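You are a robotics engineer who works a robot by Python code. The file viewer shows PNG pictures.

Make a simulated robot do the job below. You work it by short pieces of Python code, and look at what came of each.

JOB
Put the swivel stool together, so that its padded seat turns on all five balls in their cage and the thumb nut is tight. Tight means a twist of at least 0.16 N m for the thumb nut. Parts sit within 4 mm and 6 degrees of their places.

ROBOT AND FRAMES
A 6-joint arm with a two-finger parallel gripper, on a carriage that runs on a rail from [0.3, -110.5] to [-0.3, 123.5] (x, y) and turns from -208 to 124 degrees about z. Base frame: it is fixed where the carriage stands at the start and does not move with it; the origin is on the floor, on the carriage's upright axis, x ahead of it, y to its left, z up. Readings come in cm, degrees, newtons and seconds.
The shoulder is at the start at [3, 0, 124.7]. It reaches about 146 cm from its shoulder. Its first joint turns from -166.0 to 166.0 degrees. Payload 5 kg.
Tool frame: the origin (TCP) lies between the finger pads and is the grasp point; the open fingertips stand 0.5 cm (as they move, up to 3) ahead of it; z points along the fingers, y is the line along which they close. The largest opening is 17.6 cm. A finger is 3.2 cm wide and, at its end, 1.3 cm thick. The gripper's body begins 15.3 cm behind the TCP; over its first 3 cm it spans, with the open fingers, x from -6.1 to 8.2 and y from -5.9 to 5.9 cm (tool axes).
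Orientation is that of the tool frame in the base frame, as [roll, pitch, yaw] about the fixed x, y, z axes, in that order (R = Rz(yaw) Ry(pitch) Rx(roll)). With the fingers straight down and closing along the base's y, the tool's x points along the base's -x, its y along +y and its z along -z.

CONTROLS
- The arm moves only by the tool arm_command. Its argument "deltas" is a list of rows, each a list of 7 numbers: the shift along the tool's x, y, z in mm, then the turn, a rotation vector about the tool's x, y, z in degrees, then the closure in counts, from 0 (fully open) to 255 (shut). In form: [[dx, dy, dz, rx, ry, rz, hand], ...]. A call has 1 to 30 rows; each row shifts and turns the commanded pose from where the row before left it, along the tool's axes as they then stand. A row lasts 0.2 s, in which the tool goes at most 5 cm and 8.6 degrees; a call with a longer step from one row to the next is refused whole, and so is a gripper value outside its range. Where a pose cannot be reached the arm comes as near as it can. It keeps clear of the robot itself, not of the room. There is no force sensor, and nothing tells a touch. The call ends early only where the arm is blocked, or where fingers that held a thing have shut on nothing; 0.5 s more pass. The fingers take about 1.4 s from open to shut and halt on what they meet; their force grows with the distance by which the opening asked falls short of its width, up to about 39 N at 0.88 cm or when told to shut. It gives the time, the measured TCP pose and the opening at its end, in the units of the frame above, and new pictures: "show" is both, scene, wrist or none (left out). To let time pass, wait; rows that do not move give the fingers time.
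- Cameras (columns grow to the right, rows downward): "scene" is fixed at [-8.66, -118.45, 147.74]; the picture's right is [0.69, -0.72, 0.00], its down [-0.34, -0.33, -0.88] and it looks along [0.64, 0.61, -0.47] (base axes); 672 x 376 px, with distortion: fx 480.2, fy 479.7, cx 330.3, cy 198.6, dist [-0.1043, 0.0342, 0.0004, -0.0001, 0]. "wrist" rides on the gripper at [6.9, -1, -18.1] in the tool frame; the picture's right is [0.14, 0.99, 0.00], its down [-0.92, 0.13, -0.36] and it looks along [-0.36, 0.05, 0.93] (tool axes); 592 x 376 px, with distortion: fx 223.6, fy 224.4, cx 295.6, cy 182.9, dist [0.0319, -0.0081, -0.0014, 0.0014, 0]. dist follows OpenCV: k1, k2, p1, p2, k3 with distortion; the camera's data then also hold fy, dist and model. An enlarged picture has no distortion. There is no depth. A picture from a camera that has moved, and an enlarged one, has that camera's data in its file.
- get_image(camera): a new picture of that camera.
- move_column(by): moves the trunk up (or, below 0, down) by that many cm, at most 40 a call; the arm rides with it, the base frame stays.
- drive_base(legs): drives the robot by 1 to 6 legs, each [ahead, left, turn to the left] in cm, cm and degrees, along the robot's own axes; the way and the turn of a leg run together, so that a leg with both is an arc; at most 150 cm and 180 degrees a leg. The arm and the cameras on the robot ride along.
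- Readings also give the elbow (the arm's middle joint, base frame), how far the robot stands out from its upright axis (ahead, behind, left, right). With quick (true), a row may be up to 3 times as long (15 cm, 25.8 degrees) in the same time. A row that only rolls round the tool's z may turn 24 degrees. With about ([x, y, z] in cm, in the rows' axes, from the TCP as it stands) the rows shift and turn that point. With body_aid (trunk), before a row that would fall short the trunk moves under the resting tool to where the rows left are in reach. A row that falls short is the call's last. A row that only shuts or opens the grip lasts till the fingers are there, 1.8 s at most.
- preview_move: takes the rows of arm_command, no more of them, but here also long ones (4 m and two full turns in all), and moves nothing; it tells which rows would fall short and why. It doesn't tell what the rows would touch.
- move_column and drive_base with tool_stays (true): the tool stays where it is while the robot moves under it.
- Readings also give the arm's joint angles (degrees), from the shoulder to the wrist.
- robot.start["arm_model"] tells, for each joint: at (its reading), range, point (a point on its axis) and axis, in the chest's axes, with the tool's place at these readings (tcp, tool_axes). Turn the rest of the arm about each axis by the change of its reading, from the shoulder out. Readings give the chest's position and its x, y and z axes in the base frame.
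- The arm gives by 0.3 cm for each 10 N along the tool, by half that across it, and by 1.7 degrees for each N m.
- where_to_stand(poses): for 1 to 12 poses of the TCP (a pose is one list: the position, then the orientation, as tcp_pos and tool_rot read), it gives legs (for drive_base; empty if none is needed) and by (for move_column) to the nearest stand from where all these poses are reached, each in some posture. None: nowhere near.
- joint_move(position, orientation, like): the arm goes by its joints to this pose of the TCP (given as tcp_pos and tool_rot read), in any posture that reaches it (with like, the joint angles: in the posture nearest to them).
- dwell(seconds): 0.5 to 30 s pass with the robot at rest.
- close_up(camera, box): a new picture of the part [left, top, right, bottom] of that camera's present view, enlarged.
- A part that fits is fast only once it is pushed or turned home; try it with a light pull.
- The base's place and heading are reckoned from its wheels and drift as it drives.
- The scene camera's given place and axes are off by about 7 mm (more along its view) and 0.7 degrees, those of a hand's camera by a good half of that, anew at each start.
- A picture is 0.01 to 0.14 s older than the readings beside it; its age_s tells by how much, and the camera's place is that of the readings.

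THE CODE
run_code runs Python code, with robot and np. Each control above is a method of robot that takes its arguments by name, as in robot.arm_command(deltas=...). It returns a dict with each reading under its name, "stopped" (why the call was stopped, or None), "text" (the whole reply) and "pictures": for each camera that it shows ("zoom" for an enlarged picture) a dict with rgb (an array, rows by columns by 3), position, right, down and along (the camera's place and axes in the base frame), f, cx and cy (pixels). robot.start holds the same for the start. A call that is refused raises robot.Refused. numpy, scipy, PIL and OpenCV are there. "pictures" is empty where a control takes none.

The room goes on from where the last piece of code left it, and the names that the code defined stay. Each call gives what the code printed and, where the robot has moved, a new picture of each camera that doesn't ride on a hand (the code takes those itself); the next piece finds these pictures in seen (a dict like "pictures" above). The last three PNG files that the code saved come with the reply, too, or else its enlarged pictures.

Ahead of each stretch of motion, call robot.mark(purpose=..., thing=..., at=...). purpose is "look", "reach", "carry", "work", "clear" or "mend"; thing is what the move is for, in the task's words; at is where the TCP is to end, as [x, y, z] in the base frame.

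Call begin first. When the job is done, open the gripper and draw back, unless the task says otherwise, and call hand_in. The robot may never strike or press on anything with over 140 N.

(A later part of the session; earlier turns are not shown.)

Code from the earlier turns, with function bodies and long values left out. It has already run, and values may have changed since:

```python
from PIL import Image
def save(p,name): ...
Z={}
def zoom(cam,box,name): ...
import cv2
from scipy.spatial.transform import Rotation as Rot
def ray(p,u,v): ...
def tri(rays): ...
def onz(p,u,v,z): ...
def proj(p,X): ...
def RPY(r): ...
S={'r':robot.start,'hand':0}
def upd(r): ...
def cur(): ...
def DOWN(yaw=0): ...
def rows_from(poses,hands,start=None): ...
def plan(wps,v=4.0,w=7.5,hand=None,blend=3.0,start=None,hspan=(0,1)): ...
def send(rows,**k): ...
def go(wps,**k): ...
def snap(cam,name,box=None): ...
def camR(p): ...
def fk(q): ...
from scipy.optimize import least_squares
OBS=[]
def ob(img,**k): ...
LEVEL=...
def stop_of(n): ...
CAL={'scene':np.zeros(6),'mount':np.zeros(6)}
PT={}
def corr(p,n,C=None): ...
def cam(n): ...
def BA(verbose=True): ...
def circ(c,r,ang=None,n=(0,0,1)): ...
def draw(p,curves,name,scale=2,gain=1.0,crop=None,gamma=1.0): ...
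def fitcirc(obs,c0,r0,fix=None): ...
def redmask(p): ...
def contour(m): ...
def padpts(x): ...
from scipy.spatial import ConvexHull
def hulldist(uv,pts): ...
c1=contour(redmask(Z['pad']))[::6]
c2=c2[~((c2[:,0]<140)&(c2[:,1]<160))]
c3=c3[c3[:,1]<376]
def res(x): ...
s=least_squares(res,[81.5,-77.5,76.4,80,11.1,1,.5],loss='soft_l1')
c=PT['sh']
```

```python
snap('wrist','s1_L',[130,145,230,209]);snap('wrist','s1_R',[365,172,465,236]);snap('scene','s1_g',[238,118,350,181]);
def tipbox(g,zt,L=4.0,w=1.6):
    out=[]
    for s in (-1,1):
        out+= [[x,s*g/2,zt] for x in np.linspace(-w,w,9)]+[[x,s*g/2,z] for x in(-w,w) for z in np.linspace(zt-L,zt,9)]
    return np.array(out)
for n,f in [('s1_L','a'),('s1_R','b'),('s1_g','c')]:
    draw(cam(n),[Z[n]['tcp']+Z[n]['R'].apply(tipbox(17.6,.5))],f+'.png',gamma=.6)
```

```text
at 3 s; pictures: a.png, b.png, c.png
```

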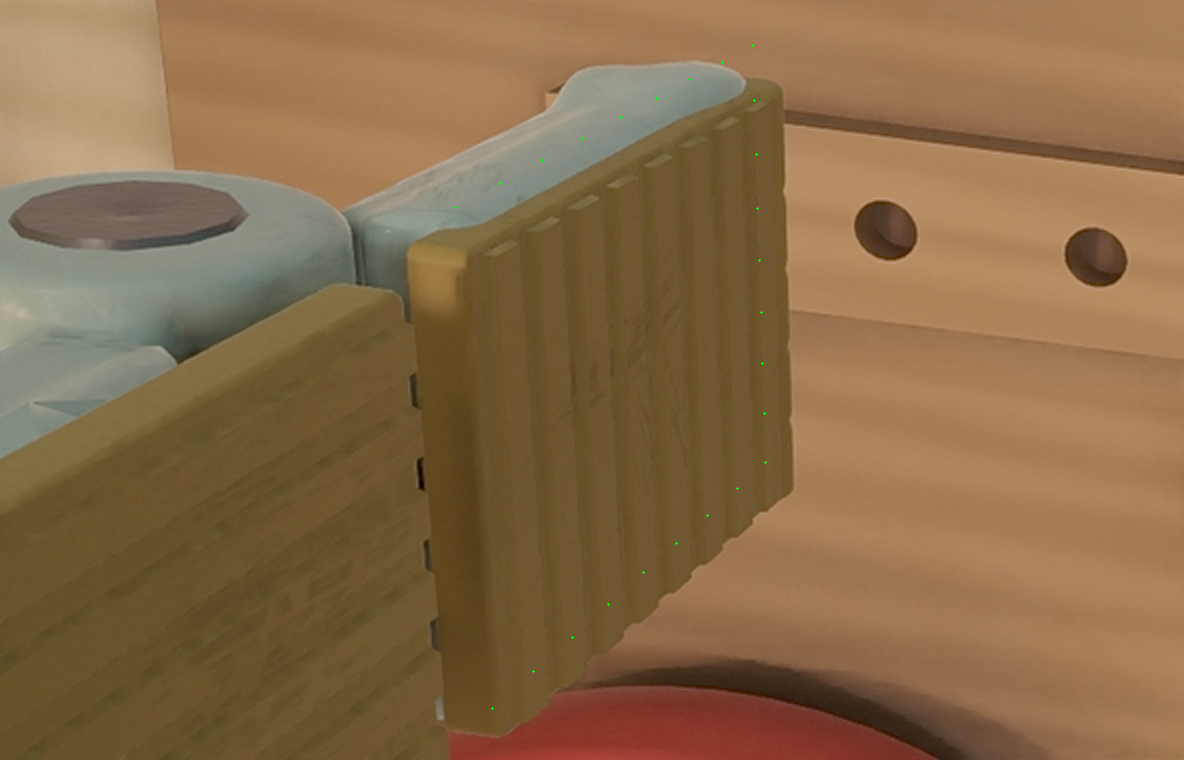

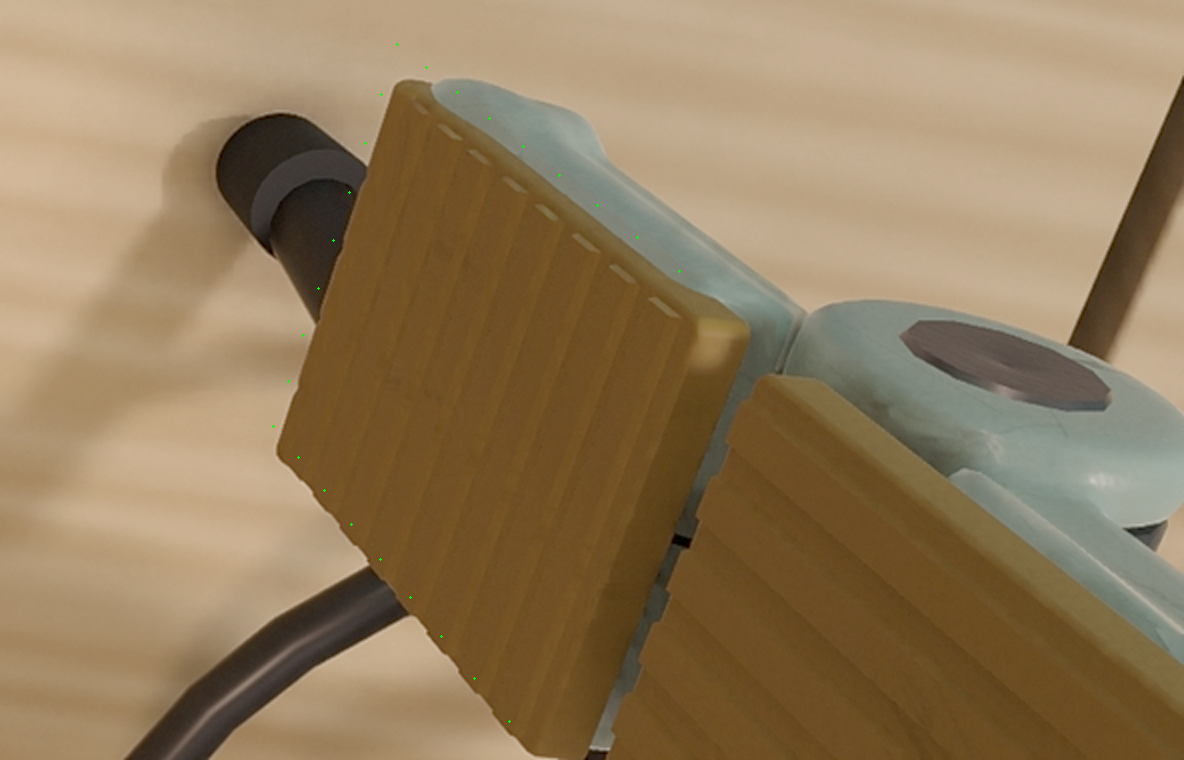

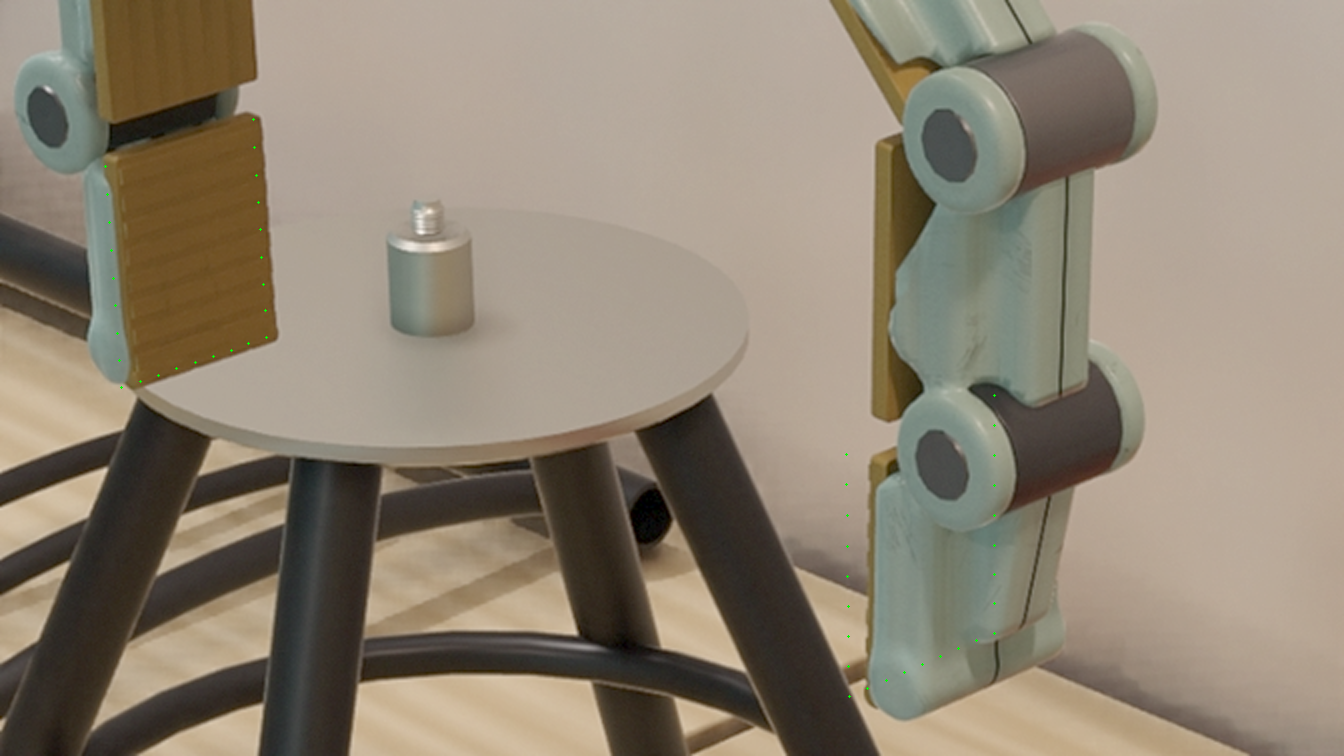

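```python
snap('wrist','s1_LL',[25,150,205,265]);snap('wrist','s1_RR',[380,170,560,285])
READ={'s0':robot.start,'s1':S['r']}
robot.mark(purpose='reach',thing='ball cage',at=[61.1,-49.6,83])
go([([61.1,-49.6,92],DOWN()),([61.1,-49.6,83],DOWN())],hand=38,blend=8)
READ['s2']=S['r']
snap('wrist','s2');snap('scene','s2_g',[255,195,385,268]);
```

```text
t 5.2 tcp [61.3, -49.69, 83.05] [179.8, 0.3, 179.8] gap 15.13 q [40.5, 54.6, 0.0, 104.5, 1.0, 20.9, -41.3]
at 5 s; pictures: scene, s1_RR.png, s2.png, s2_g.png
```

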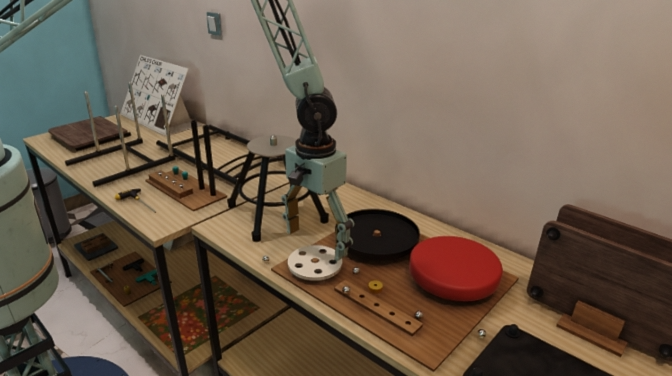

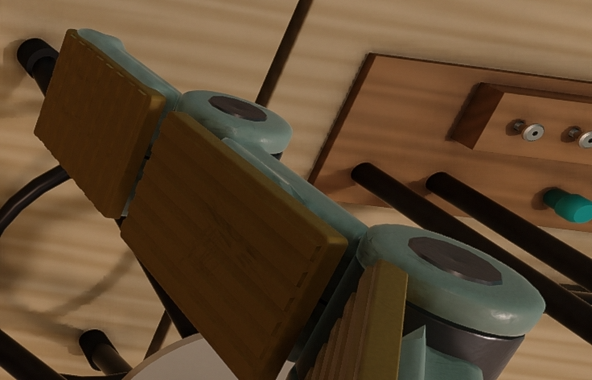

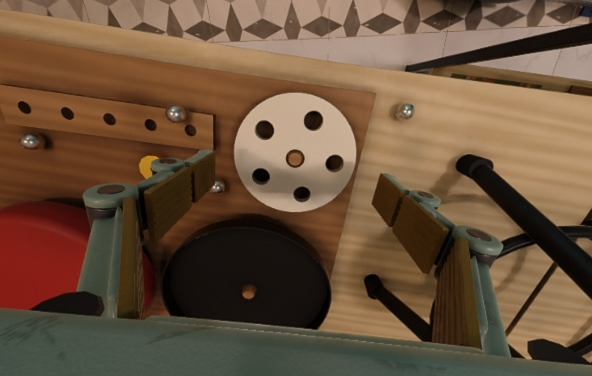

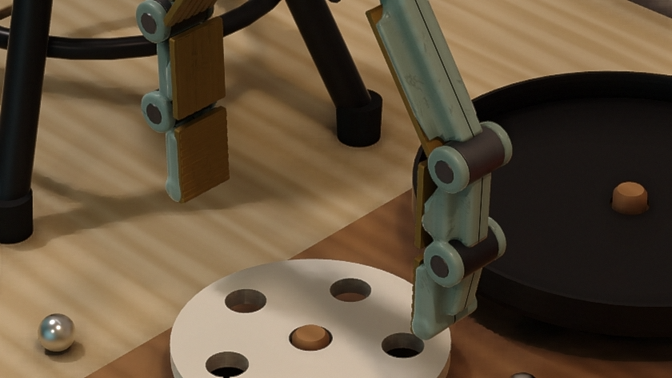

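```python
snap('wrist','s2_a',[222,82,432,217]);snap('wrist','s2_L',[130,140,240,210]);snap('wrist','s2_R',[355,160,465,230]);
```

```text
at 5 s; pictures: s2_a.png, s2_L.png, s2_R.png
```

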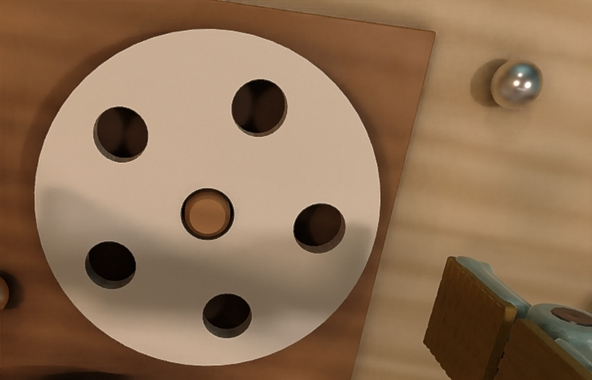

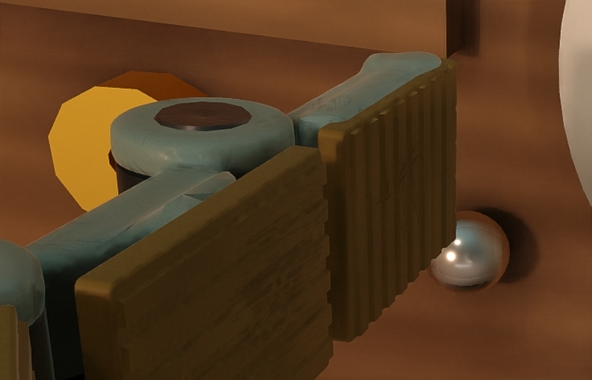

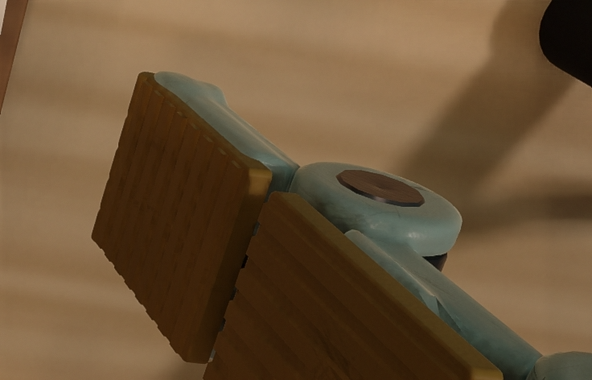

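```python
snap('wrist','s2_b',[0,60,225,204]);snap('wrist','s2_c',[155,210,340,329]);snap('scene','s2_h',[250,85,400,205]);
```

```text
at 5 s; pictures: s2_b.png, s2_c.png, s2_h.png
```

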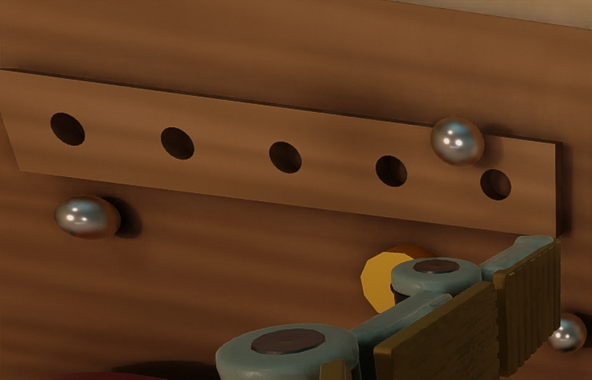

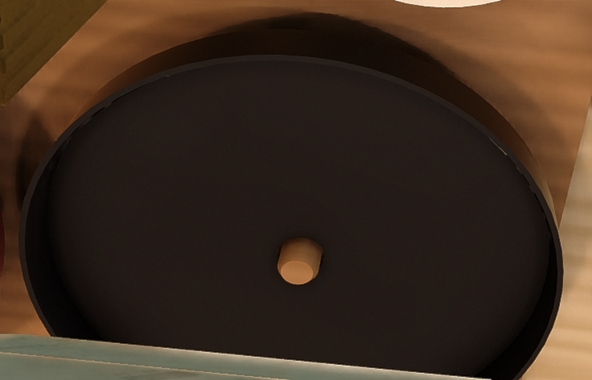

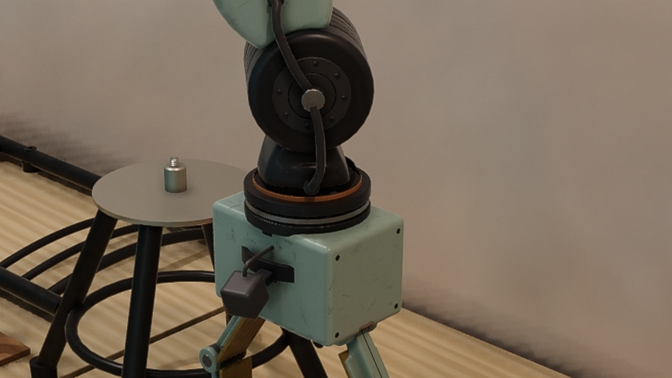

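```python
ob('s2_a',hA=(121,134.5),hB=(259.5,108),hC=(319,228.5),hD=(227.5,316),hE=(110.5,265.5),h0=(207.5,214),bc1=(435.5,31.5),ball1=(517,84))
ob('s2_b',r5=(68,129.5),r4=(178,143.5),r3=(285.5,158),r2=(391.5,171.5),ball3=(457.5,141),ball4=(88,217.5),rc2=(555.5,143))
ob('s2_c',peg=(297,272))
FOBS=[]
def fob(img,**k):
    for n,uv in k.items(): FOBS.append((img,n,np.array(uv,float)))
# L = -y finger, R = +y finger; a = pad corner +x, b = pad corner -x, k = distal cap, m = mid cap (K, M on the -x side)
fob('s1_L',La=(391.5,42.5),Lb=(397.5,245.5),Lk=(64.3,105.5))
fob('s1_R',Ra=(197.5,40.5),Rb=(137,226.5),Rk=(503,180.5))
fob('s1_RR',Rm=(455,259))
fob('s1_g',Ra=(68,194.5),Rb=(139.5,170),Rk=(22,58.5),Lk=(470.5,233),Lm=(474,73))
fob('s2_L',La=(456,61),Lb=(456,238),Lk=(203,114))
fob('s2_R',Ra=(139,72),Rb=(90.5,238),Rk=(380,186))
fob('s2_b',Lm=(288,339.5))
fob('s2_g',Ra=(182.5,204),Rb=(230,178),Rk=(153.5,115),Rm=(149,23),Lk=(439,267),Lm=(444,171.5))
M0t=np.array([6.9,-1,-18.1])
M0R=Rot.concatenate([Z[n]['R'].inv()*Rot.from_matrix(camR(Z[n])) for n in('s0_a','s1','s2')]).mean()
def RV(v): return Rot.from_rotvec(np.radians(v))
def tool_prior(s):
    r=READ[s];ps=[np.array(r['tcp_pos'],float)];Rs=[RPY(r['tool_rot'])]
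    w=[p for n,p in Z.items() if stop_of(n)==s and p['cam']=='wrist']
    if w:
        R=Rot.from_matrix(camR(w[0]))*M0R.inv();Rs.append(R);ps.append(w[0]['position']-Rs[0].apply(M0t))
    return np.mean(ps,0),Rot.concatenate(Rs).mean()
C2={'scene':CAL['scene'].copy(),'mount':np.zeros(6),'fing':np.array([1.6,1.8,1.5,4.6,1.9,1.6,9.4,0.,8.4])};ST={}
def zt(g,F=None):
    F=C2['fing'] if F is None else F;L=F[8];o=np.sqrt(L*L-(L-2.5)**2);return 3-L+np.sqrt(L*L-(g/2-8.8+o)**2)
def fpt(n,g,F):
    s=-1 if n[0]=='L' else 1;z=zt(g,F);h=g/2+F[7]
    return np.array({'a':[F[0],s*h,z],'b':[-F[0],s*h,z],'k':[F[1],s*(h+F[2]),z-F[3]],'K':[-F[1],s*(h+F[2]),z-F[3]],'m':[F[4],s*(h+F[5]),z-F[6]],'M':[-F[4],s*(h+F[5]),z-F[6]]}[n[1]])
PRI={}
def tool(s,d=None):
    if s not in PRI: PRI[s]=tool_prior(s)
    d=ST.get(s,np.zeros(6)) if d is None else d;p,R=PRI[s];return p+d[:3],RV(d[3:])*R
def mount(m=None):
    m=C2['mount'] if m is None else m;return M0t+m[:3],RV(m[3:])*M0R
def withpose(p,o,R):
    q=dict(p);q.update(position=o,right=R[:,0],down=R[:,1],along=R[:,2]);return q
def cam(n,C=None,T=None):
    C=C2 if C is None else C;p=Z[n]
    if p['cam']=='scene': return withpose(p,p['position']+C['scene'][:3],RV(C['scene'][3:]).as_matrix()@camR(p))
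    t,R=tool(stop_of(n)) if T is None else T[stop_of(n)];mt,mR=mount(C['mount']);return withpose(p,t+R.apply(mt),(R*mR).as_matrix())
def tcam(n):
    mt,mR=mount();return withpose(Z[n],mt,mR.as_matrix())
def BA(verbose=True,show=None):
    names=sorted({n for _,n,_ in OBS});stops=sorted({stop_of(i) for i,_,_ in OBS if Z[i]['cam']=='wrist'}|{stop_of(i) for i,_,_ in FOBS})
    for n in names:
        if n not in PT: PT[n]=tri([ray(cam(i),*uv) for i,m,uv in OBS if m==n])[0]
    x0=np.concatenate([C2['scene'],C2['mount'],C2['fing']]+[ST.get(k,np.zeros(6)) for k in stops]+[PT[n] for n in names])
    imgs=sorted({i for i,_,_ in OBS+FOBS});o=21+6*len(stops)
    def un(x): return dict(scene=x[:6],mount=x[6:12],fing=x[12:21]),{k:x[21+6*i:27+6*i] for i,k in enumerate(stops)},{n:x[o+3*i:o+3*i+3] for i,n in enumerate(names)}
    def res(x):
        C,D,P=un(x);T={s:tool(s,D[s]) for s in stops};cs={i:cam(i,C,T) for i in imgs}
        r=[(proj(cs[i],P[n])[0]-uv)/0.7 for i,n,uv in OBS]
        for i,n,uv in FOBS:
            s=stop_of(i);r.append((proj(cs[i],T[s][0]+T[s][1].apply(fpt(n,READ[s]['finger_gap'],C['fing'])))[0]-uv)/2.0)
        r.append(C['scene']/np.array([.7,.7,.7,.6,.6,.6]));r.append(C['mount']/.35)
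        r.append((C['fing']-[1.6,1.8,1.5,4.6,1.9,1.6,9.4,0.,8.4])/[.1,1,1,1,1,1,1,.1,3])
        for s in stops: r.append(D[s]/np.array([.08,.08,.08,.12,.12,.12]))
        for L in LEVEL:
            z=np.array([P[n][2] for n in L if n in P]);r.append((z-z.mean())/0.02)
        return np.concatenate(r)
    s=least_squares(res,x0,loss='soft_l1',max_nfev=25);C,D,P=un(s.x);C2.update(C);ST.update(D);PT.update(P);r=res(s.x)
    if verbose:
        SC,_,SP=un(np.sqrt(np.diag(np.linalg.inv(s.jac.T@s.jac))))
        for k in C: print(k,C[k],SC[k])
        for k in stops[-3:]: print(k,D[k],tool(k)[0],tool(k)[1].as_euler('xyz',degrees=True))
        for n in (show or names): print(n,P[n],SP[n])
        print('rms',np.sqrt(np.mean(r[:2*len(OBS+FOBS)]**2)),[(i,n,np.round(r[2*k:2*k+2],1)) for k,(i,n,_) in enumerate(OBS+FOBS) if np.abs(r[2*k:2*k+2]).max()>1.8])
BA()
for s in READ:
    p,R=fk(READ[s]['joint angles']);print(s,p+[0,0,124.7],R.as_euler('xyz',degrees=True),READ[s]['chest position'])
print([(g,round(zt(g),2)) for g in (17.6,15.1,13.6,8,4,2,0)])
```

```text
code16:28: RuntimeWarning: invalid value encountered in sqrt
  F=C2['fing'] if F is None else F;L=F[8];o=np.sqrt(L*L-(L-2.5)**2);return 3-L+np.sqrt(L*L-(g/2-8.8+o)**2)
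scene [-0.317 -0.035  0.165 -0.743 -0.168 -0.842] [0.226 0.219 0.213 0.088 0.138 0.105]
mount [ 0.444 -0.071 -0.11   0.103 -0.382  0.095] [0.056 0.04  0.079 0.089 0.136 0.057]
fing [1.59  1.732 1.784 4.444 1.716 1.91  9.451 0.016 9.067] [0.014 0.035 0.042 0.072 0.047 0.053 0.074 0.036 0.387]
s0 [ 0.02   0.002  0.015 -0.034 -0.07   0.029] [  9.16  -65.15  109.884] [-179.913    0.045  179.986]
s1 [-0.018 -0.036 -0.014  0.038  0.028  0.023] [ 48.058 -53.787 110.086] [-179.844   -0.414 -179.955]
s2 [ 0.003  0.035 -0.003  0.025  0.002 -0.047] [ 61.297 -49.581  83.047] [179.829   0.309 179.773]
ball1 [ 54.337 -38.231  74.789] [0.087 0.086 0.114]
ball2 [ 65.893 -58.887  75.577] [0.1   0.077 0.115]
ball3 [ 57.683 -62.795  76.635] [0.086 0.071 0.108]
ball4 [ 63.158 -79.304  75.576] [0.103 0.088 0.114]
ball5 [ 68.217 -92.091  74.787] [0.148 0.114 0.117]
bc1 [ 52.888 -41.89   74.544] [0.085 0.079 0.111]
bc2 [ 53.1   -89.79   74.546] [0.107 0.107 0.113]
h0 [ 60.689 -49.805  76.939] [0.087 0.072 0.107]
hA [ 58.046 -53.452  76.936] [0.082 0.07  0.107]
hB [ 56.403 -48.434  76.937] [0.081 0.071 0.107]
hC [ 60.673 -45.317  76.937] [0.088 0.076 0.108]
hD [ 64.969 -48.399  76.935] [0.095 0.076 0.108]
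hE [ 63.341 -53.437  76.932] [0.091 0.072 0.108]
nut [ 64.542 -66.094  75.932] [0.105 0.078 0.12 ]
peg [ 80.586 -53.737  78.088] [0.135 0.085 0.14 ]
r2 [ 59.448 -66.107  75.62 ] [0.09  0.074 0.109]
r3 [ 59.465 -70.414  75.613] [0.092 0.077 0.109]
r4 [ 59.471 -74.712  75.612] [0.094 0.081 0.11 ]
r5 [ 59.477 -79.021  75.608] [0.099 0.089 0.11 ]
rc1 [ 61.413 -59.315  75.604] [0.093 0.075 0.11 ]
rc2 [ 57.368 -59.311  75.604] [0.086 0.071 0.109]
sh [ 73.151 -21.379  98.554] [0.224 0.244 0.181]
rms 0.3649110353783028 [('all', 'bc2', array([-1.9,  1.3]))]
s0 [  9.16  -65.176 109.827] [179.999  -0.    179.992] [-0.07, -0.1, 124.52]
s1 [ 48.139 -53.807 110.133] [-179.797   -0.394 -179.958] [-0.08, -0.1, 124.52]
s2 [ 61.339 -49.557  83.016] [179.73    0.232 179.857] [-0.09, -0.09, 124.52]
[(17.6, np.float64(0.5)), (15.1, np.float64(1.5)), (13.6, np.float64(1.94)), (8, np.float64(2.88)), (4, np.float64(2.98)), (2, np.float64(2.87)), (0, np.float64(2.63))]
at 5 s; pictures: none, as the robot has not moved
```

```python
def mul(A,B): return A[0]+A[1].apply(B[0]),A[1]*B[1]
def inv(A): return -A[1].inv().apply(A[0]),A[1].inv()
def meas(r): return np.array(r['tcp_pos'],float),RPY(r['tool_rot'])
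c=(np.array([9.18,-65.18,109.86]),DOWN())
c=mul(c,mul(inv(meas(READ['s0'])),(np.array([48,-54,110.]),DOWN())));print(c[0],c[1].as_euler('xyz',degrees=True))
c=mul(c,mul(inv(meas(READ['s1'])),(np.array([61.1,-49.6,83.]),DOWN())));print(c[0],c[1].as_euler('xyz',degrees=True))
S['cmd']=c;S['n']=2
def send(rows,**k):
    for i in range(0,len(rows),30):
        part=rows[i:i+30]
        r=upd(robot.arm_command(deltas=part,**k)); S['hand']=part[-1][6]
        for w in part: S['cmd']=mul(S['cmd'],(np.array(w[:3])/10,RV(np.array(w[3:6],float))))
        if r['stopped']: print('STOPPED',r['stopped'],r['text']); break
    S['n']+=1;S['s']='s%d'%S['n'];READ[S['s']]=r
    m=meas(r);print(S['s'],'t',r['clock'],'tcp',r['tcp_pos'],r['tool_rot'],'gap',r['finger_gap'],'err',np.round(m[0]-S['cmd'][0],2),np.round((m[1]*S['cmd'][1].inv()).as_rotvec(degrees=True),1),'q',r['joint angles'])
    return r
def go(wps,**k): return send(plan(wps,start=S['cmd'],**k))
def grip(h): return send([[0,0,0,0,0,0,h]])
def pic(c,suf,box=None): 
    n=S['s']+'_'+suf;snap(c,n,box);return n
robot.mark(purpose='reach',thing='ball cage',at=[60.69,-49.8,77.9])
go([([60.69,-49.8,80.5],DOWN()),([60.69,-49.8,77.9],DOWN())],v=1.5)
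pic('scene','g',[262,225,374,288]);pic('wrist','w');
```

```text
[ 48.08  -53.912 110.09 ] [ 179.9    0.  -179.9]
[ 61.259 -49.611  83.063] [179.699   0.4   179.998]
s3 t 6.5 tcp [60.67, -49.88, 77.72] [-179.9, -0.1, 179.8] gap 15.13 err [-0.02 -0.08 -0.18] [-0.1  0.1 -0.2] q [40.7, 58.6, 0.0, 103.9, -0.3, 17.5, -40.3]
at 7 s; pictures: scene, s3_g.png, s3_w.png
```

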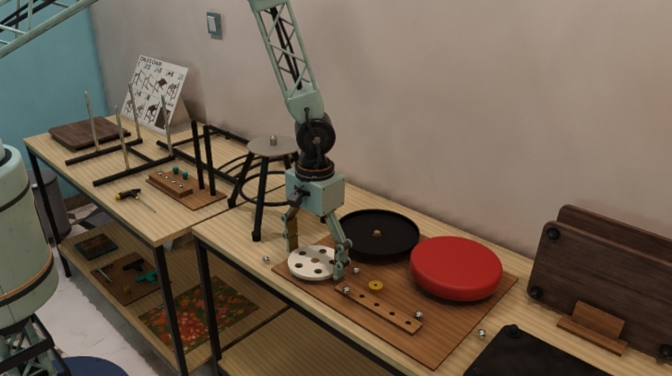

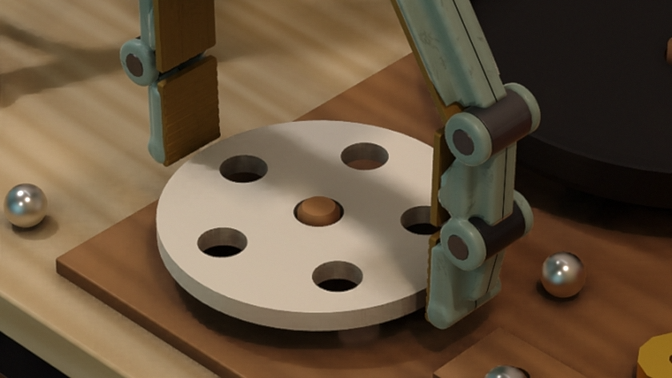

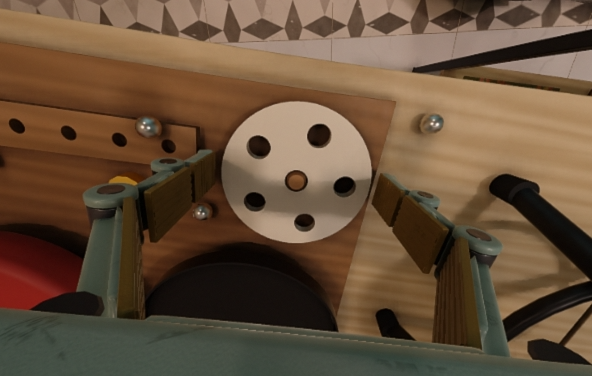

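```python
grip(76)
pic('scene','g',[262,225,374,288]);pic('wrist','a',[170,90,430,255]);
```

```text
s4 t 7.3 tcp [60.75, -49.83, 77.73] [-179.8, -0.1, 179.7] gap 13.52 err [ 0.06 -0.03 -0.17] [-0.2  0.1 -0.3] q [40.7, 58.6, 0.0, 104.0, -0.4, 17.4, -40.1]
at 7 s; pictures: scene, s4_g.png, s4_a.png
```

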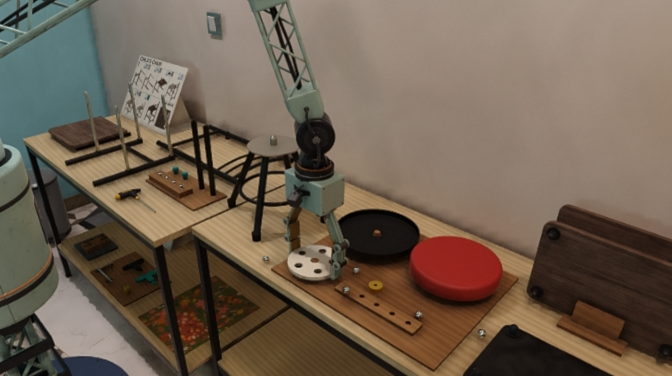

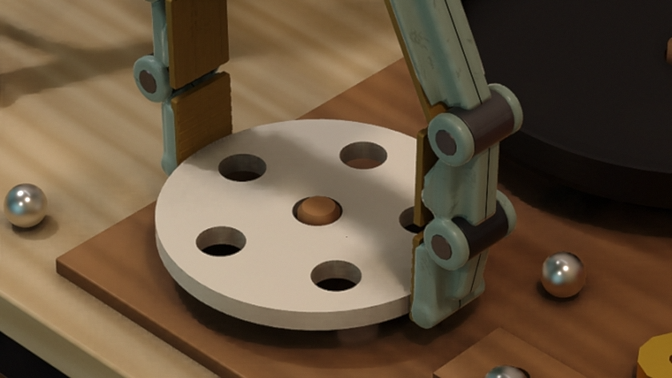

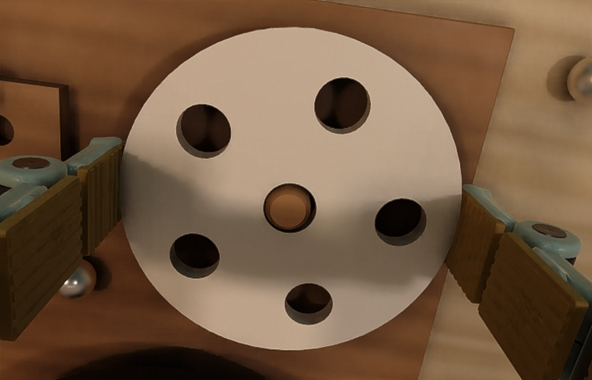

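```python
fob('s4_g',Rk=(147.5,80),Lk=(441,247),Lm=(445.5,143));fob('s4_a',Lk=(31.5,163),Rk=(549.5,230));ob('s4_a',bc1=(515,30),rc2=(60,85))
robot.mark(purpose='carry',thing='ball cage',at=[73.15,-21.38,102.6])
go([([60.69,-49.8,104.5],DOWN()),([73.15,-21.38,104.5],DOWN()),([73.15,-21.38,102.6],DOWN())],blend=9)
pic('scene','g',[222,108,334,171]);pic('wrist','a',[170,90,430,255]);pic('wrist','w');
```

```text
s5 t 11.0 tcp [73.07, -21.53, 102.47] [-180.0, -0.1, 179.8] gap 13.52 err [-0.08 -0.15 -0.13] [ 0.   0.1 -0.2] q [17.0, 38.4, 0.0, 108.4, -0.1, 33.1, -16.8]
at 11 s; pictures: scene, s5_g.png, s5_a.png, s5_w.png
```

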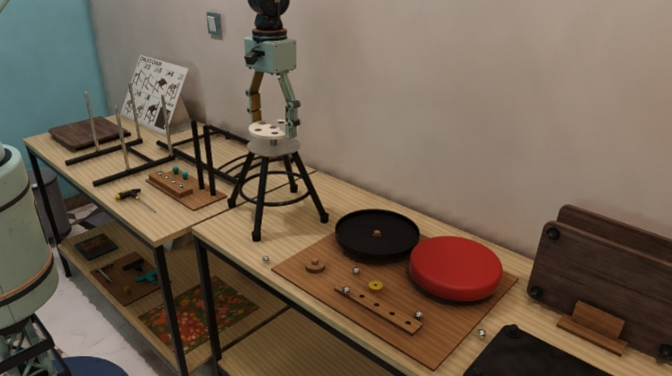

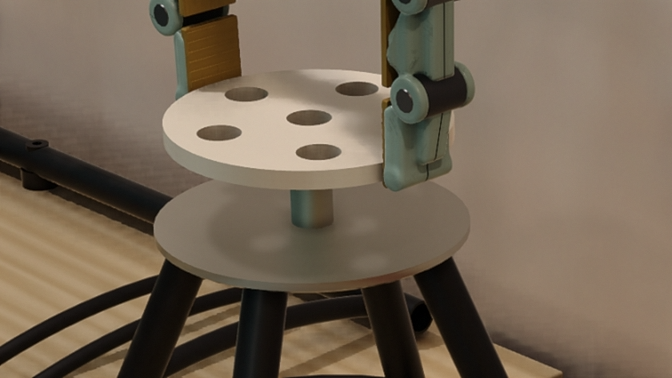

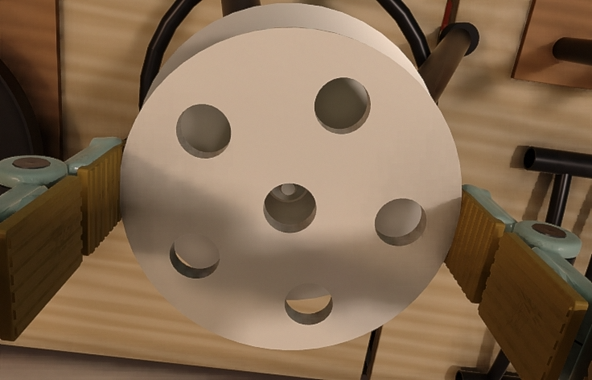

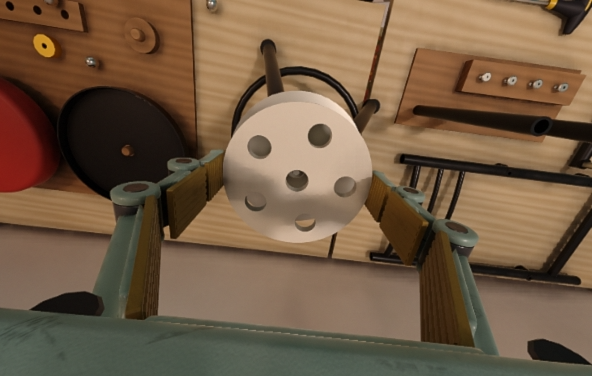

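```python
pic('wrist','b',[0,0,240,170]);pic('wrist','c',[272,165,322,197]);
draw(cam('s5_c'),[circ(PT['sh'],.8),circ(PT['sh']+[0,0,.8],.3)],'a.png',gamma=.7);
```

```text
at 11 s; pictures: s5_b.png, s5_c.png, a.png
```

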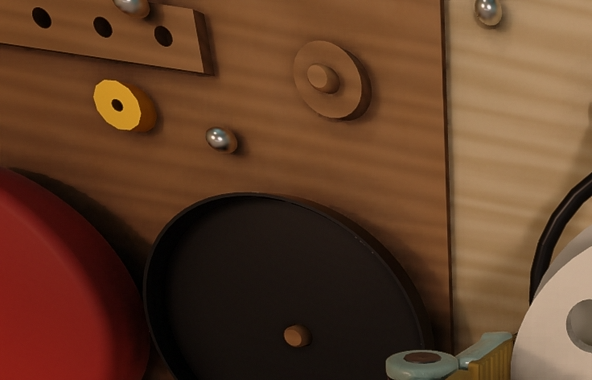

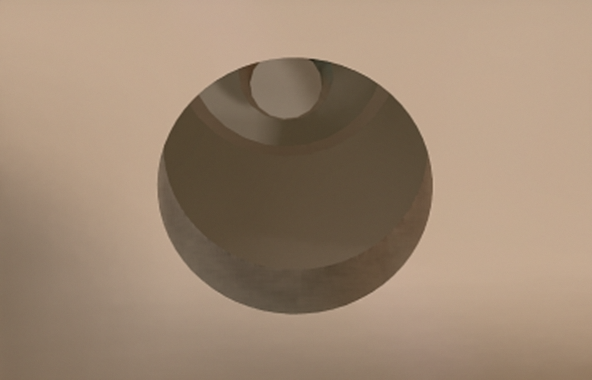

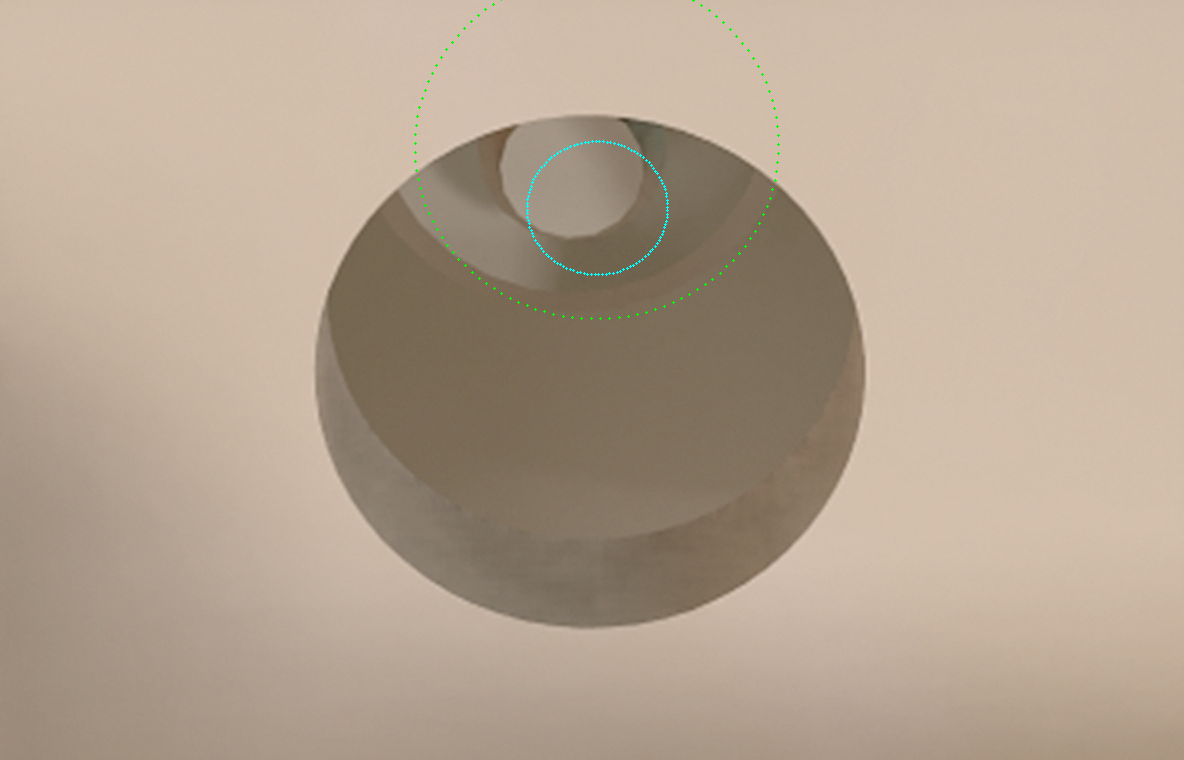

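```python
ob('s5_c',stud=(286,84.5),g0=(295.3,185.7));ob('post',stud=(323.3,82.5));ob('s1_g',stud=(213.5,101))
ob('s5_b',r3=(41.5,17.5),r2=(102.5,27),nut=(117.5,105),ball2=(221.5,140),peg=(294,337.5))
ob('s5_g',g0=(309,118),gA=(319,152),gB=(219,133),gC=(246,94.5),gD=(357,89.5))
ob('s5_a',gA=(203.5,131.5),gB=(342.5,106),gC=(400.5,222.5),gD=(309,304))
fob('s5_g',Rk=(161,15.5),Lk=(404,100.5));fob('s5_a',Lk=(31.5,163),Rk=(549.5,230))
BA(show=['sh','stud','g0','gA','gB','gC','gD'])
print('plate',fitcirc([(cam('post'),[(104,168),(548.5,160),(330,254),(330,86.5)]),(cam('s1_d'),[(108,225),(290,366),(200,82),(150,314)]),(cam('s5_a'),[(292,3.5)])],PT['sh']-[0,0,2.5],7))
print('hole',fitcirc([(cam('s5_c'),[(157.5,186),(433,186),(295,57.5),(295,314)])],PT['g0'],1,{2:PT['g0'][2]}))
```

```text
scene [-0.409  0.034  0.24  -0.785 -0.171 -0.89 ] [0.201 0.187 0.194 0.078 0.118 0.085]
mount [ 0.457 -0.078 -0.097  0.09  -0.428  0.079] [0.05  0.035 0.075 0.08  0.115 0.052]
fing [1.59  1.742 1.764 4.462 1.733 1.895 9.459 0.015 8.947] [0.013 0.033 0.038 0.069 0.045 0.05  0.072 0.034 0.351]
s2 [ 0.028  0.058 -0.013  0.019  0.024 -0.071] [ 61.322 -49.558  83.037] [179.835   0.288 179.75 ]
s4 [-0.027  0.029  0.008 -0.006 -0.014  0.12 ] [ 60.725 -49.766  77.866] [-179.777   -0.1    179.91 ]
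s5 [ 0.025 -0.064 -0.003 -0.018 -0.049  0.038] [ 73.121 -21.511 102.461] [-179.919   -0.054  179.882]
sh [ 73.288 -21.24   98.473] [0.201 0.224 0.158]
stud [ 72.997 -21.573  99.419] [0.074 0.081 0.094]
g0 [ 73.099 -21.486 101.509] [0.077 0.082 0.099]
gA [ 70.494 -25.143 101.503] [0.075 0.081 0.094]
gB [ 68.827 -20.114 101.546] [0.076 0.087 0.097]
gC [ 73.105 -16.978 101.535] [0.086 0.095 0.106]
gD [ 77.423 -20.054 101.459] [0.09  0.09  0.106]
rms 0.39401241524491853 [('all', 'bc2', array([-1.8,  1.3]))]
plate (array([ 73.116, -21.344,  96.314,   7.519]), 1.8418854970664003)
hole (array([ 73.119, -21.483, 101.509,   1.066]), 0.10736918710184126)
at 11 s; pictures: none, as the robot has not moved
```

```python
robot.mark(purpose='carry',thing='ball cage',at=[73.04,-21.47,98.4])
go([([73.04,-21.47,100.85],DOWN())],v=1.0)
pic('scene','g',[222,108,334,171]);pic('wrist','c',[272,165,322,197]);
```

```text
s6 t 12.0 tcp [72.97, -21.52, 100.77] [-179.9, -0.1, 179.7] gap 13.52 err [-0.07 -0.05 -0.08] [-0.1  0.1 -0.3] q [17.1, 39.6, 0.0, 108.9, -0.1, 31.5, -16.8]
at 12 s; pictures: scene, s6_g.png, s6_c.png
```

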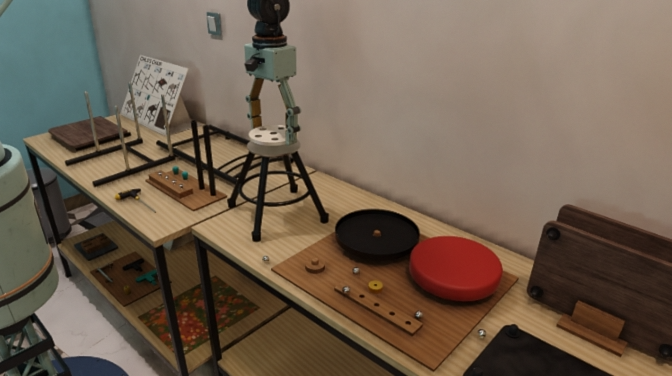

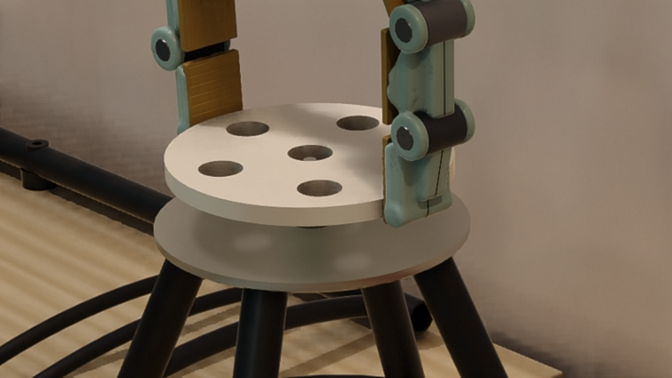

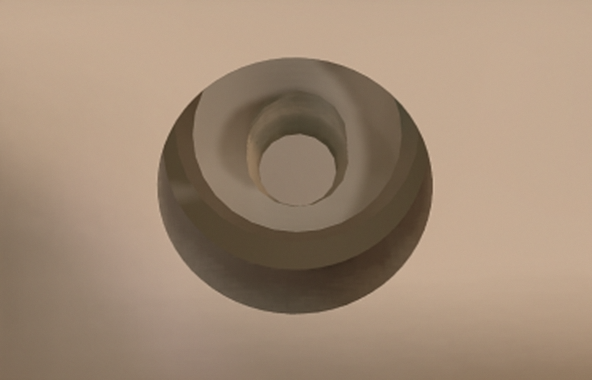

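```python
ob('s6_c',stud=(297.5,170));fob('s6_g',Rk=(163.3,49.5),Lk=(405.3,138.5),Lm=(403,30))
go([([73.04,-21.47,98.45],DOWN())],v=0.8)
pic('scene','g',[222,108,334,171]);pic('wrist','a',[170,90,430,255]);
```

```text
s7 t 13.1 tcp [73.11, -21.52, 98.48] [-180.0, -0.1, 179.8] gap 13.52 err [ 0.07 -0.05  0.03] [ 0.   0.1 -0.2] q [17.1, 41.2, 0.0, 109.2, 0.0, 29.5, -17.0]
at 13 s; pictures: scene, s7_g.png, s7_a.png
```

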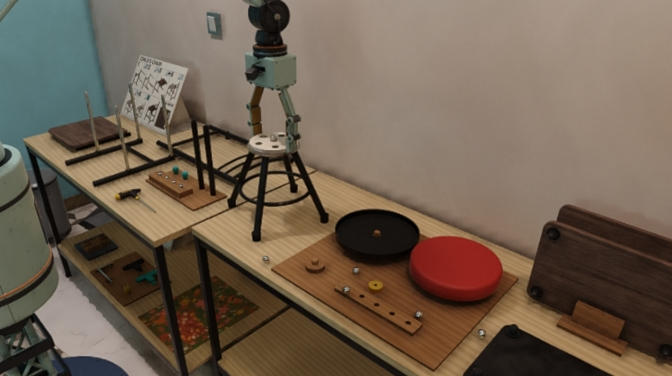

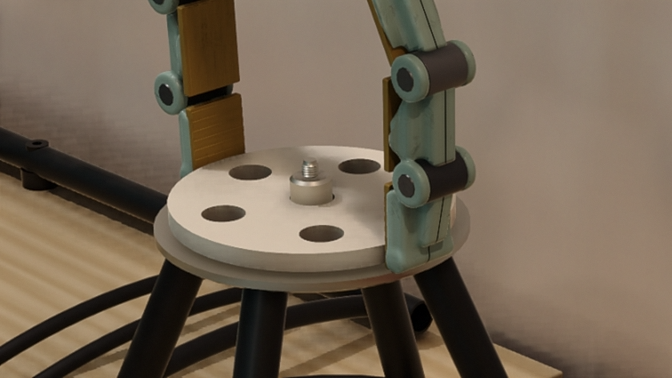

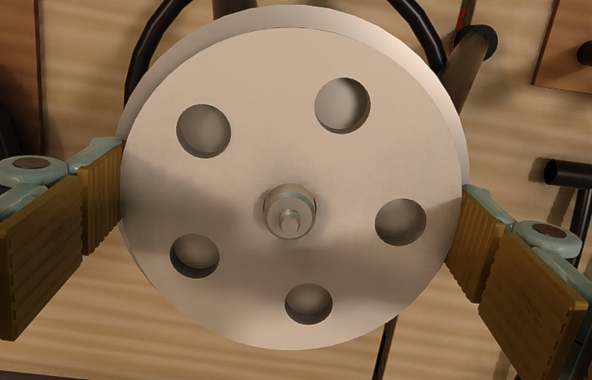

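```python
print('foot',onz(cam('s2'),467,163,73.85),onz(cam('s2'),372,282,73.85))
def cnt(g): return float(np.clip((17.6-g)/17.6*255,0,255))
robot.mark(purpose='clear',thing='ball cage',at=[73.04,-21.47,103.5])
grip(40)
pic('wrist','a',[170,90,430,255]);pic('scene','g',[222,108,334,171])
b=PT['ball1'];print(b)
robot.mark(purpose='reach',thing='ball',at=[b[0],b[1],77.3])
go([([73.04,-21.47,104.5],DOWN()),([b[0],b[1],104],DOWN()),([b[0],b[1],80.5],DOWN())],blend=8,hand=cnt(3.8),hspan=(0.15,0.7))
pic('wrist','w');pic('scene','g',[222,108,334,171]);pic('scene','h',[215,215,327,278]);
```

```text
foot [ 59.378 -28.26   73.85 ] [ 80.059 -34.892  73.85 ]
s8 t 13.9 tcp [73.01, -21.57, 98.31] [-180.0, -0.1, 179.8] gap 14.81 err [-0.03 -0.1  -0.14] [ 0.   0.1 -0.2] q [17.1, 41.3, 0.0, 109.2, 0.0, 29.5, -16.9]
[ 54.372 -38.193  74.743]
s9 t 17.3 tcp [54.17, -38.41, 80.37] [179.7, -0.2, -179.8] gap 3.81 err [-0.2  -0.22 -0.13] [0.3 0.2 0.2] q [36.9, 53.2, 0.0, 120.6, 1.2, 6.5, -38.3]
at 17 s; pictures: scene, s9_w.png, s9_g.png, s9_h.png
```

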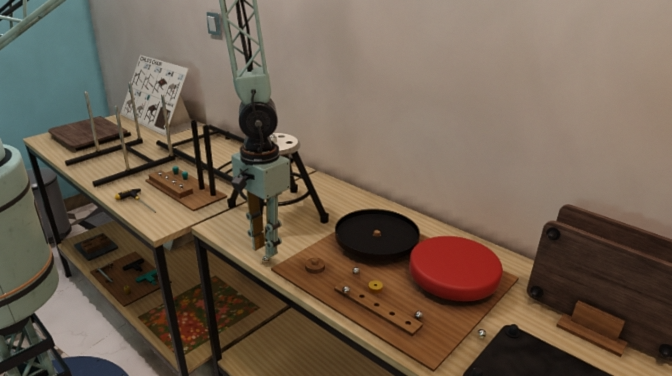

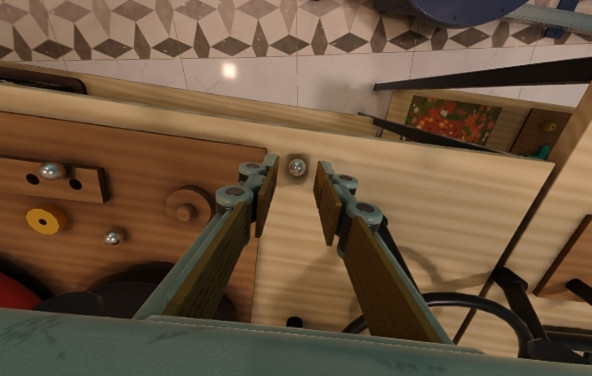

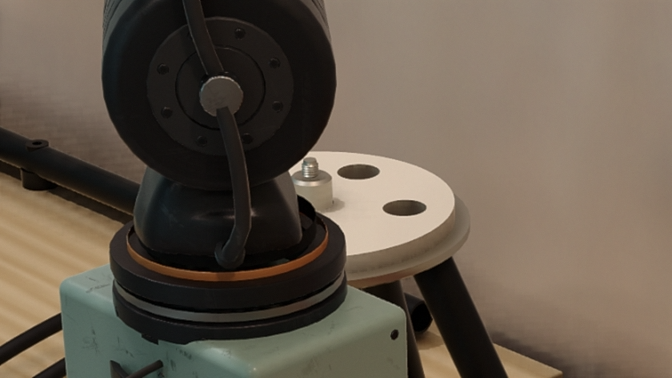

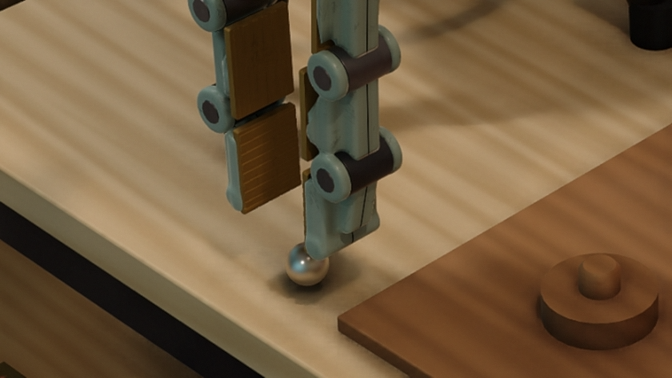

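```python
pic('wrist','a',[205,125,395,247]);save(Z['s8_a'],'a.png');save(Z['s8_g'],'b.png')
```

```text
at 17 s; pictures: s9_a.png, a.png, b.png
```

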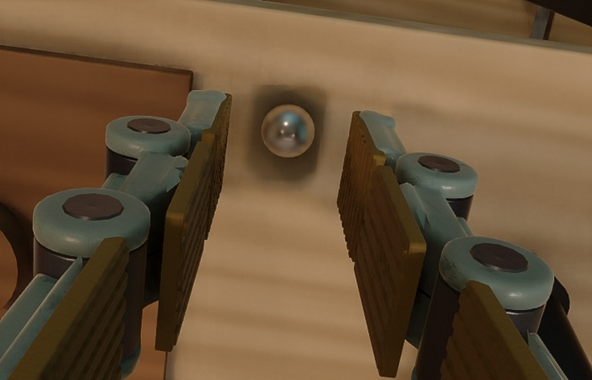

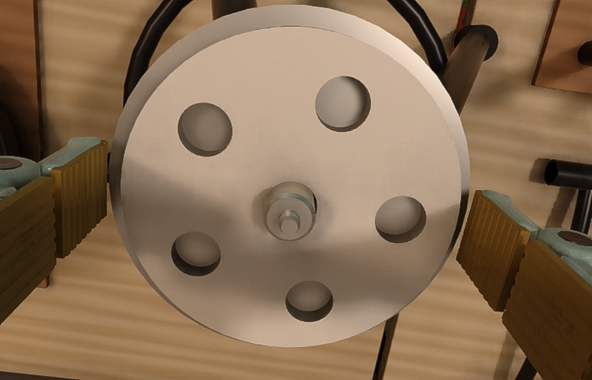

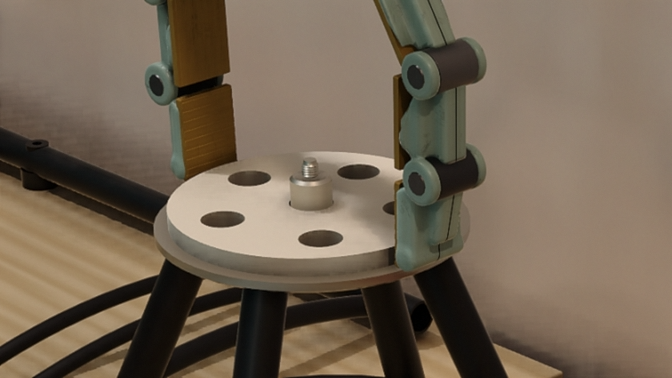

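```python
OBS[:]=[o for o in OBS if o[1] not in('sh','bc2')];LEVEL[:]=[L for L in LEVEL if 'bc2' not in L]
ob('s8_a',cA=(205.3,129.3),cB=(343,104),cC=(400.5,219.5),cD=(309.5,301),cE=(196.3,254),stud=(289.5,226.5))
ob('s8_g',cA=(320.5,238.5),cB=(222.5,219),cC=(249.5,178),cD=(358.3,171.5),stud=(309.5,159.5));ob('s9_g',cE=(404.5,208),cD=(358.3,171.5))
LEVEL.append(['cA','cB','cC','cD','cE'])
fob('s8_g',Rk=(156,85),Lk=(417,183.5),Lm=(415.5,76.5))
ob('s9_a',ball1=(288,131),bc1=(191.5,75))
fob('s9_a',Lk=(149.5,125),Lm=(93,206),Rk=(438.5,163),Rm=(499.5,257),La=(232,94),Ra=(353.5,111),Rb=(336,203))
fob('s9_h',Rk=(210,111),Lk=(325.5,180.5),Lm=(323,77.5),Ra=(245,214),Rb=(301,184))
BA(show=['ball1','ball2','ball3','ball4','ball5','nut','peg','stud','cA','cB','cC','cD','cE','bc1','r2'])
print([(g,round(float(zt(g)),2)) for g in (17.6,15.1,13.6,8,4,2,0)])
```

```text
scene [-0.417  0.065  0.276 -0.821 -0.189 -0.879] [0.193 0.163 0.189 0.077 0.102 0.075]
mount [ 0.46  -0.064 -0.109  0.123 -0.432  0.086] [0.045 0.03  0.06  0.072 0.107 0.049]
fing [1.591 1.739 1.767 4.462 1.734 1.894 9.468 0.017 9.05 ] [0.012 0.029 0.03  0.057 0.036 0.034 0.059 0.026 0.308]
s6 [-0.006 -0.028 -0.014 -0.003  0.004 -0.004] [ 72.996 -21.591 100.769] [-179.925   -0.127  179.739]
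s8 [ 0.037 -0.024  0.039  0.001  0.002  0.006] [ 73.038 -21.551  98.418] [-179.946   -0.121  179.856]
s9 [-0.018  0.006 -0.023  0.012  0.022  0.036] [ 54.233 -38.35   80.383] [ 179.745   -0.251 -179.761]
ball1 [ 54.372 -38.204  74.76 ] [0.053 0.052 0.082]
ball2 [ 65.936 -58.872  75.562] [0.064 0.051 0.083]
ball3 [ 57.71  -62.779  76.622] [0.06 0.05 0.08]
ball4 [ 63.194 -79.301  75.567] [0.075 0.064 0.084]
ball5 [ 68.285 -92.097  74.758] [0.123 0.088 0.086]
nut [ 64.577 -66.081  75.916] [0.068 0.054 0.084]
peg [ 80.707 -53.703  78.013] [0.083 0.055 0.101]
stud [ 72.99  -21.543  99.43 ] [0.053 0.046 0.076]
cA [ 70.345 -25.135  97.314] [0.057 0.052 0.074]
cB [ 68.697 -20.114  97.316] [0.057 0.054 0.075]
cC [ 72.972 -16.992  97.315] [0.062 0.059 0.076]
cD [ 77.254 -20.08   97.315] [0.065 0.058 0.076]
cE [ 75.651 -25.108  97.309] [0.062 0.054 0.075]
bc1 [ 52.93  -41.842  74.483] [0.052 0.049 0.082]
r2 [ 59.473 -66.096  75.614] [0.062 0.053 0.08 ]
rms 0.37603519271002817 [('s8_g', 'stud', array([0.9, 1.9]))]
[(17.6, 0.5), (15.1, 1.5), (13.6, 1.94), (8, 2.88), (4, 2.98), (2, 2.87), (0, 2.63)]
at 17 s; pictures: none, as the robot has not moved
```

```python
go([([54.47,-38.08,77.28],DOWN())],v=1.5,hand=cnt(3.0))
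grip(236)
pic('wrist','a',[245,145,345,209]);pic('scene','h',[215,215,327,278]);
```

```text
s10 t 18.6 tcp [54.35, -38.01, 77.31] [179.9, -0.1, -180.0] gap 3.11 err [-0.12  0.07  0.03] [ 0.1  0.1 -0. ] q [36.6, 56.1, 0.0, 120.2, 0.8, 3.7, -37.5]
s11 t 19.3 tcp [54.35, -38.01, 77.29] [179.9, -0.1, -180.0] gap 1.91 err [-0.12  0.07  0.01] [ 0.1  0.1 -0. ] q [36.6, 56.1, 0.0, 120.2, 0.9, 3.7, -37.6]
at 19 s; pictures: scene, s11_a.png, s11_h.png
```

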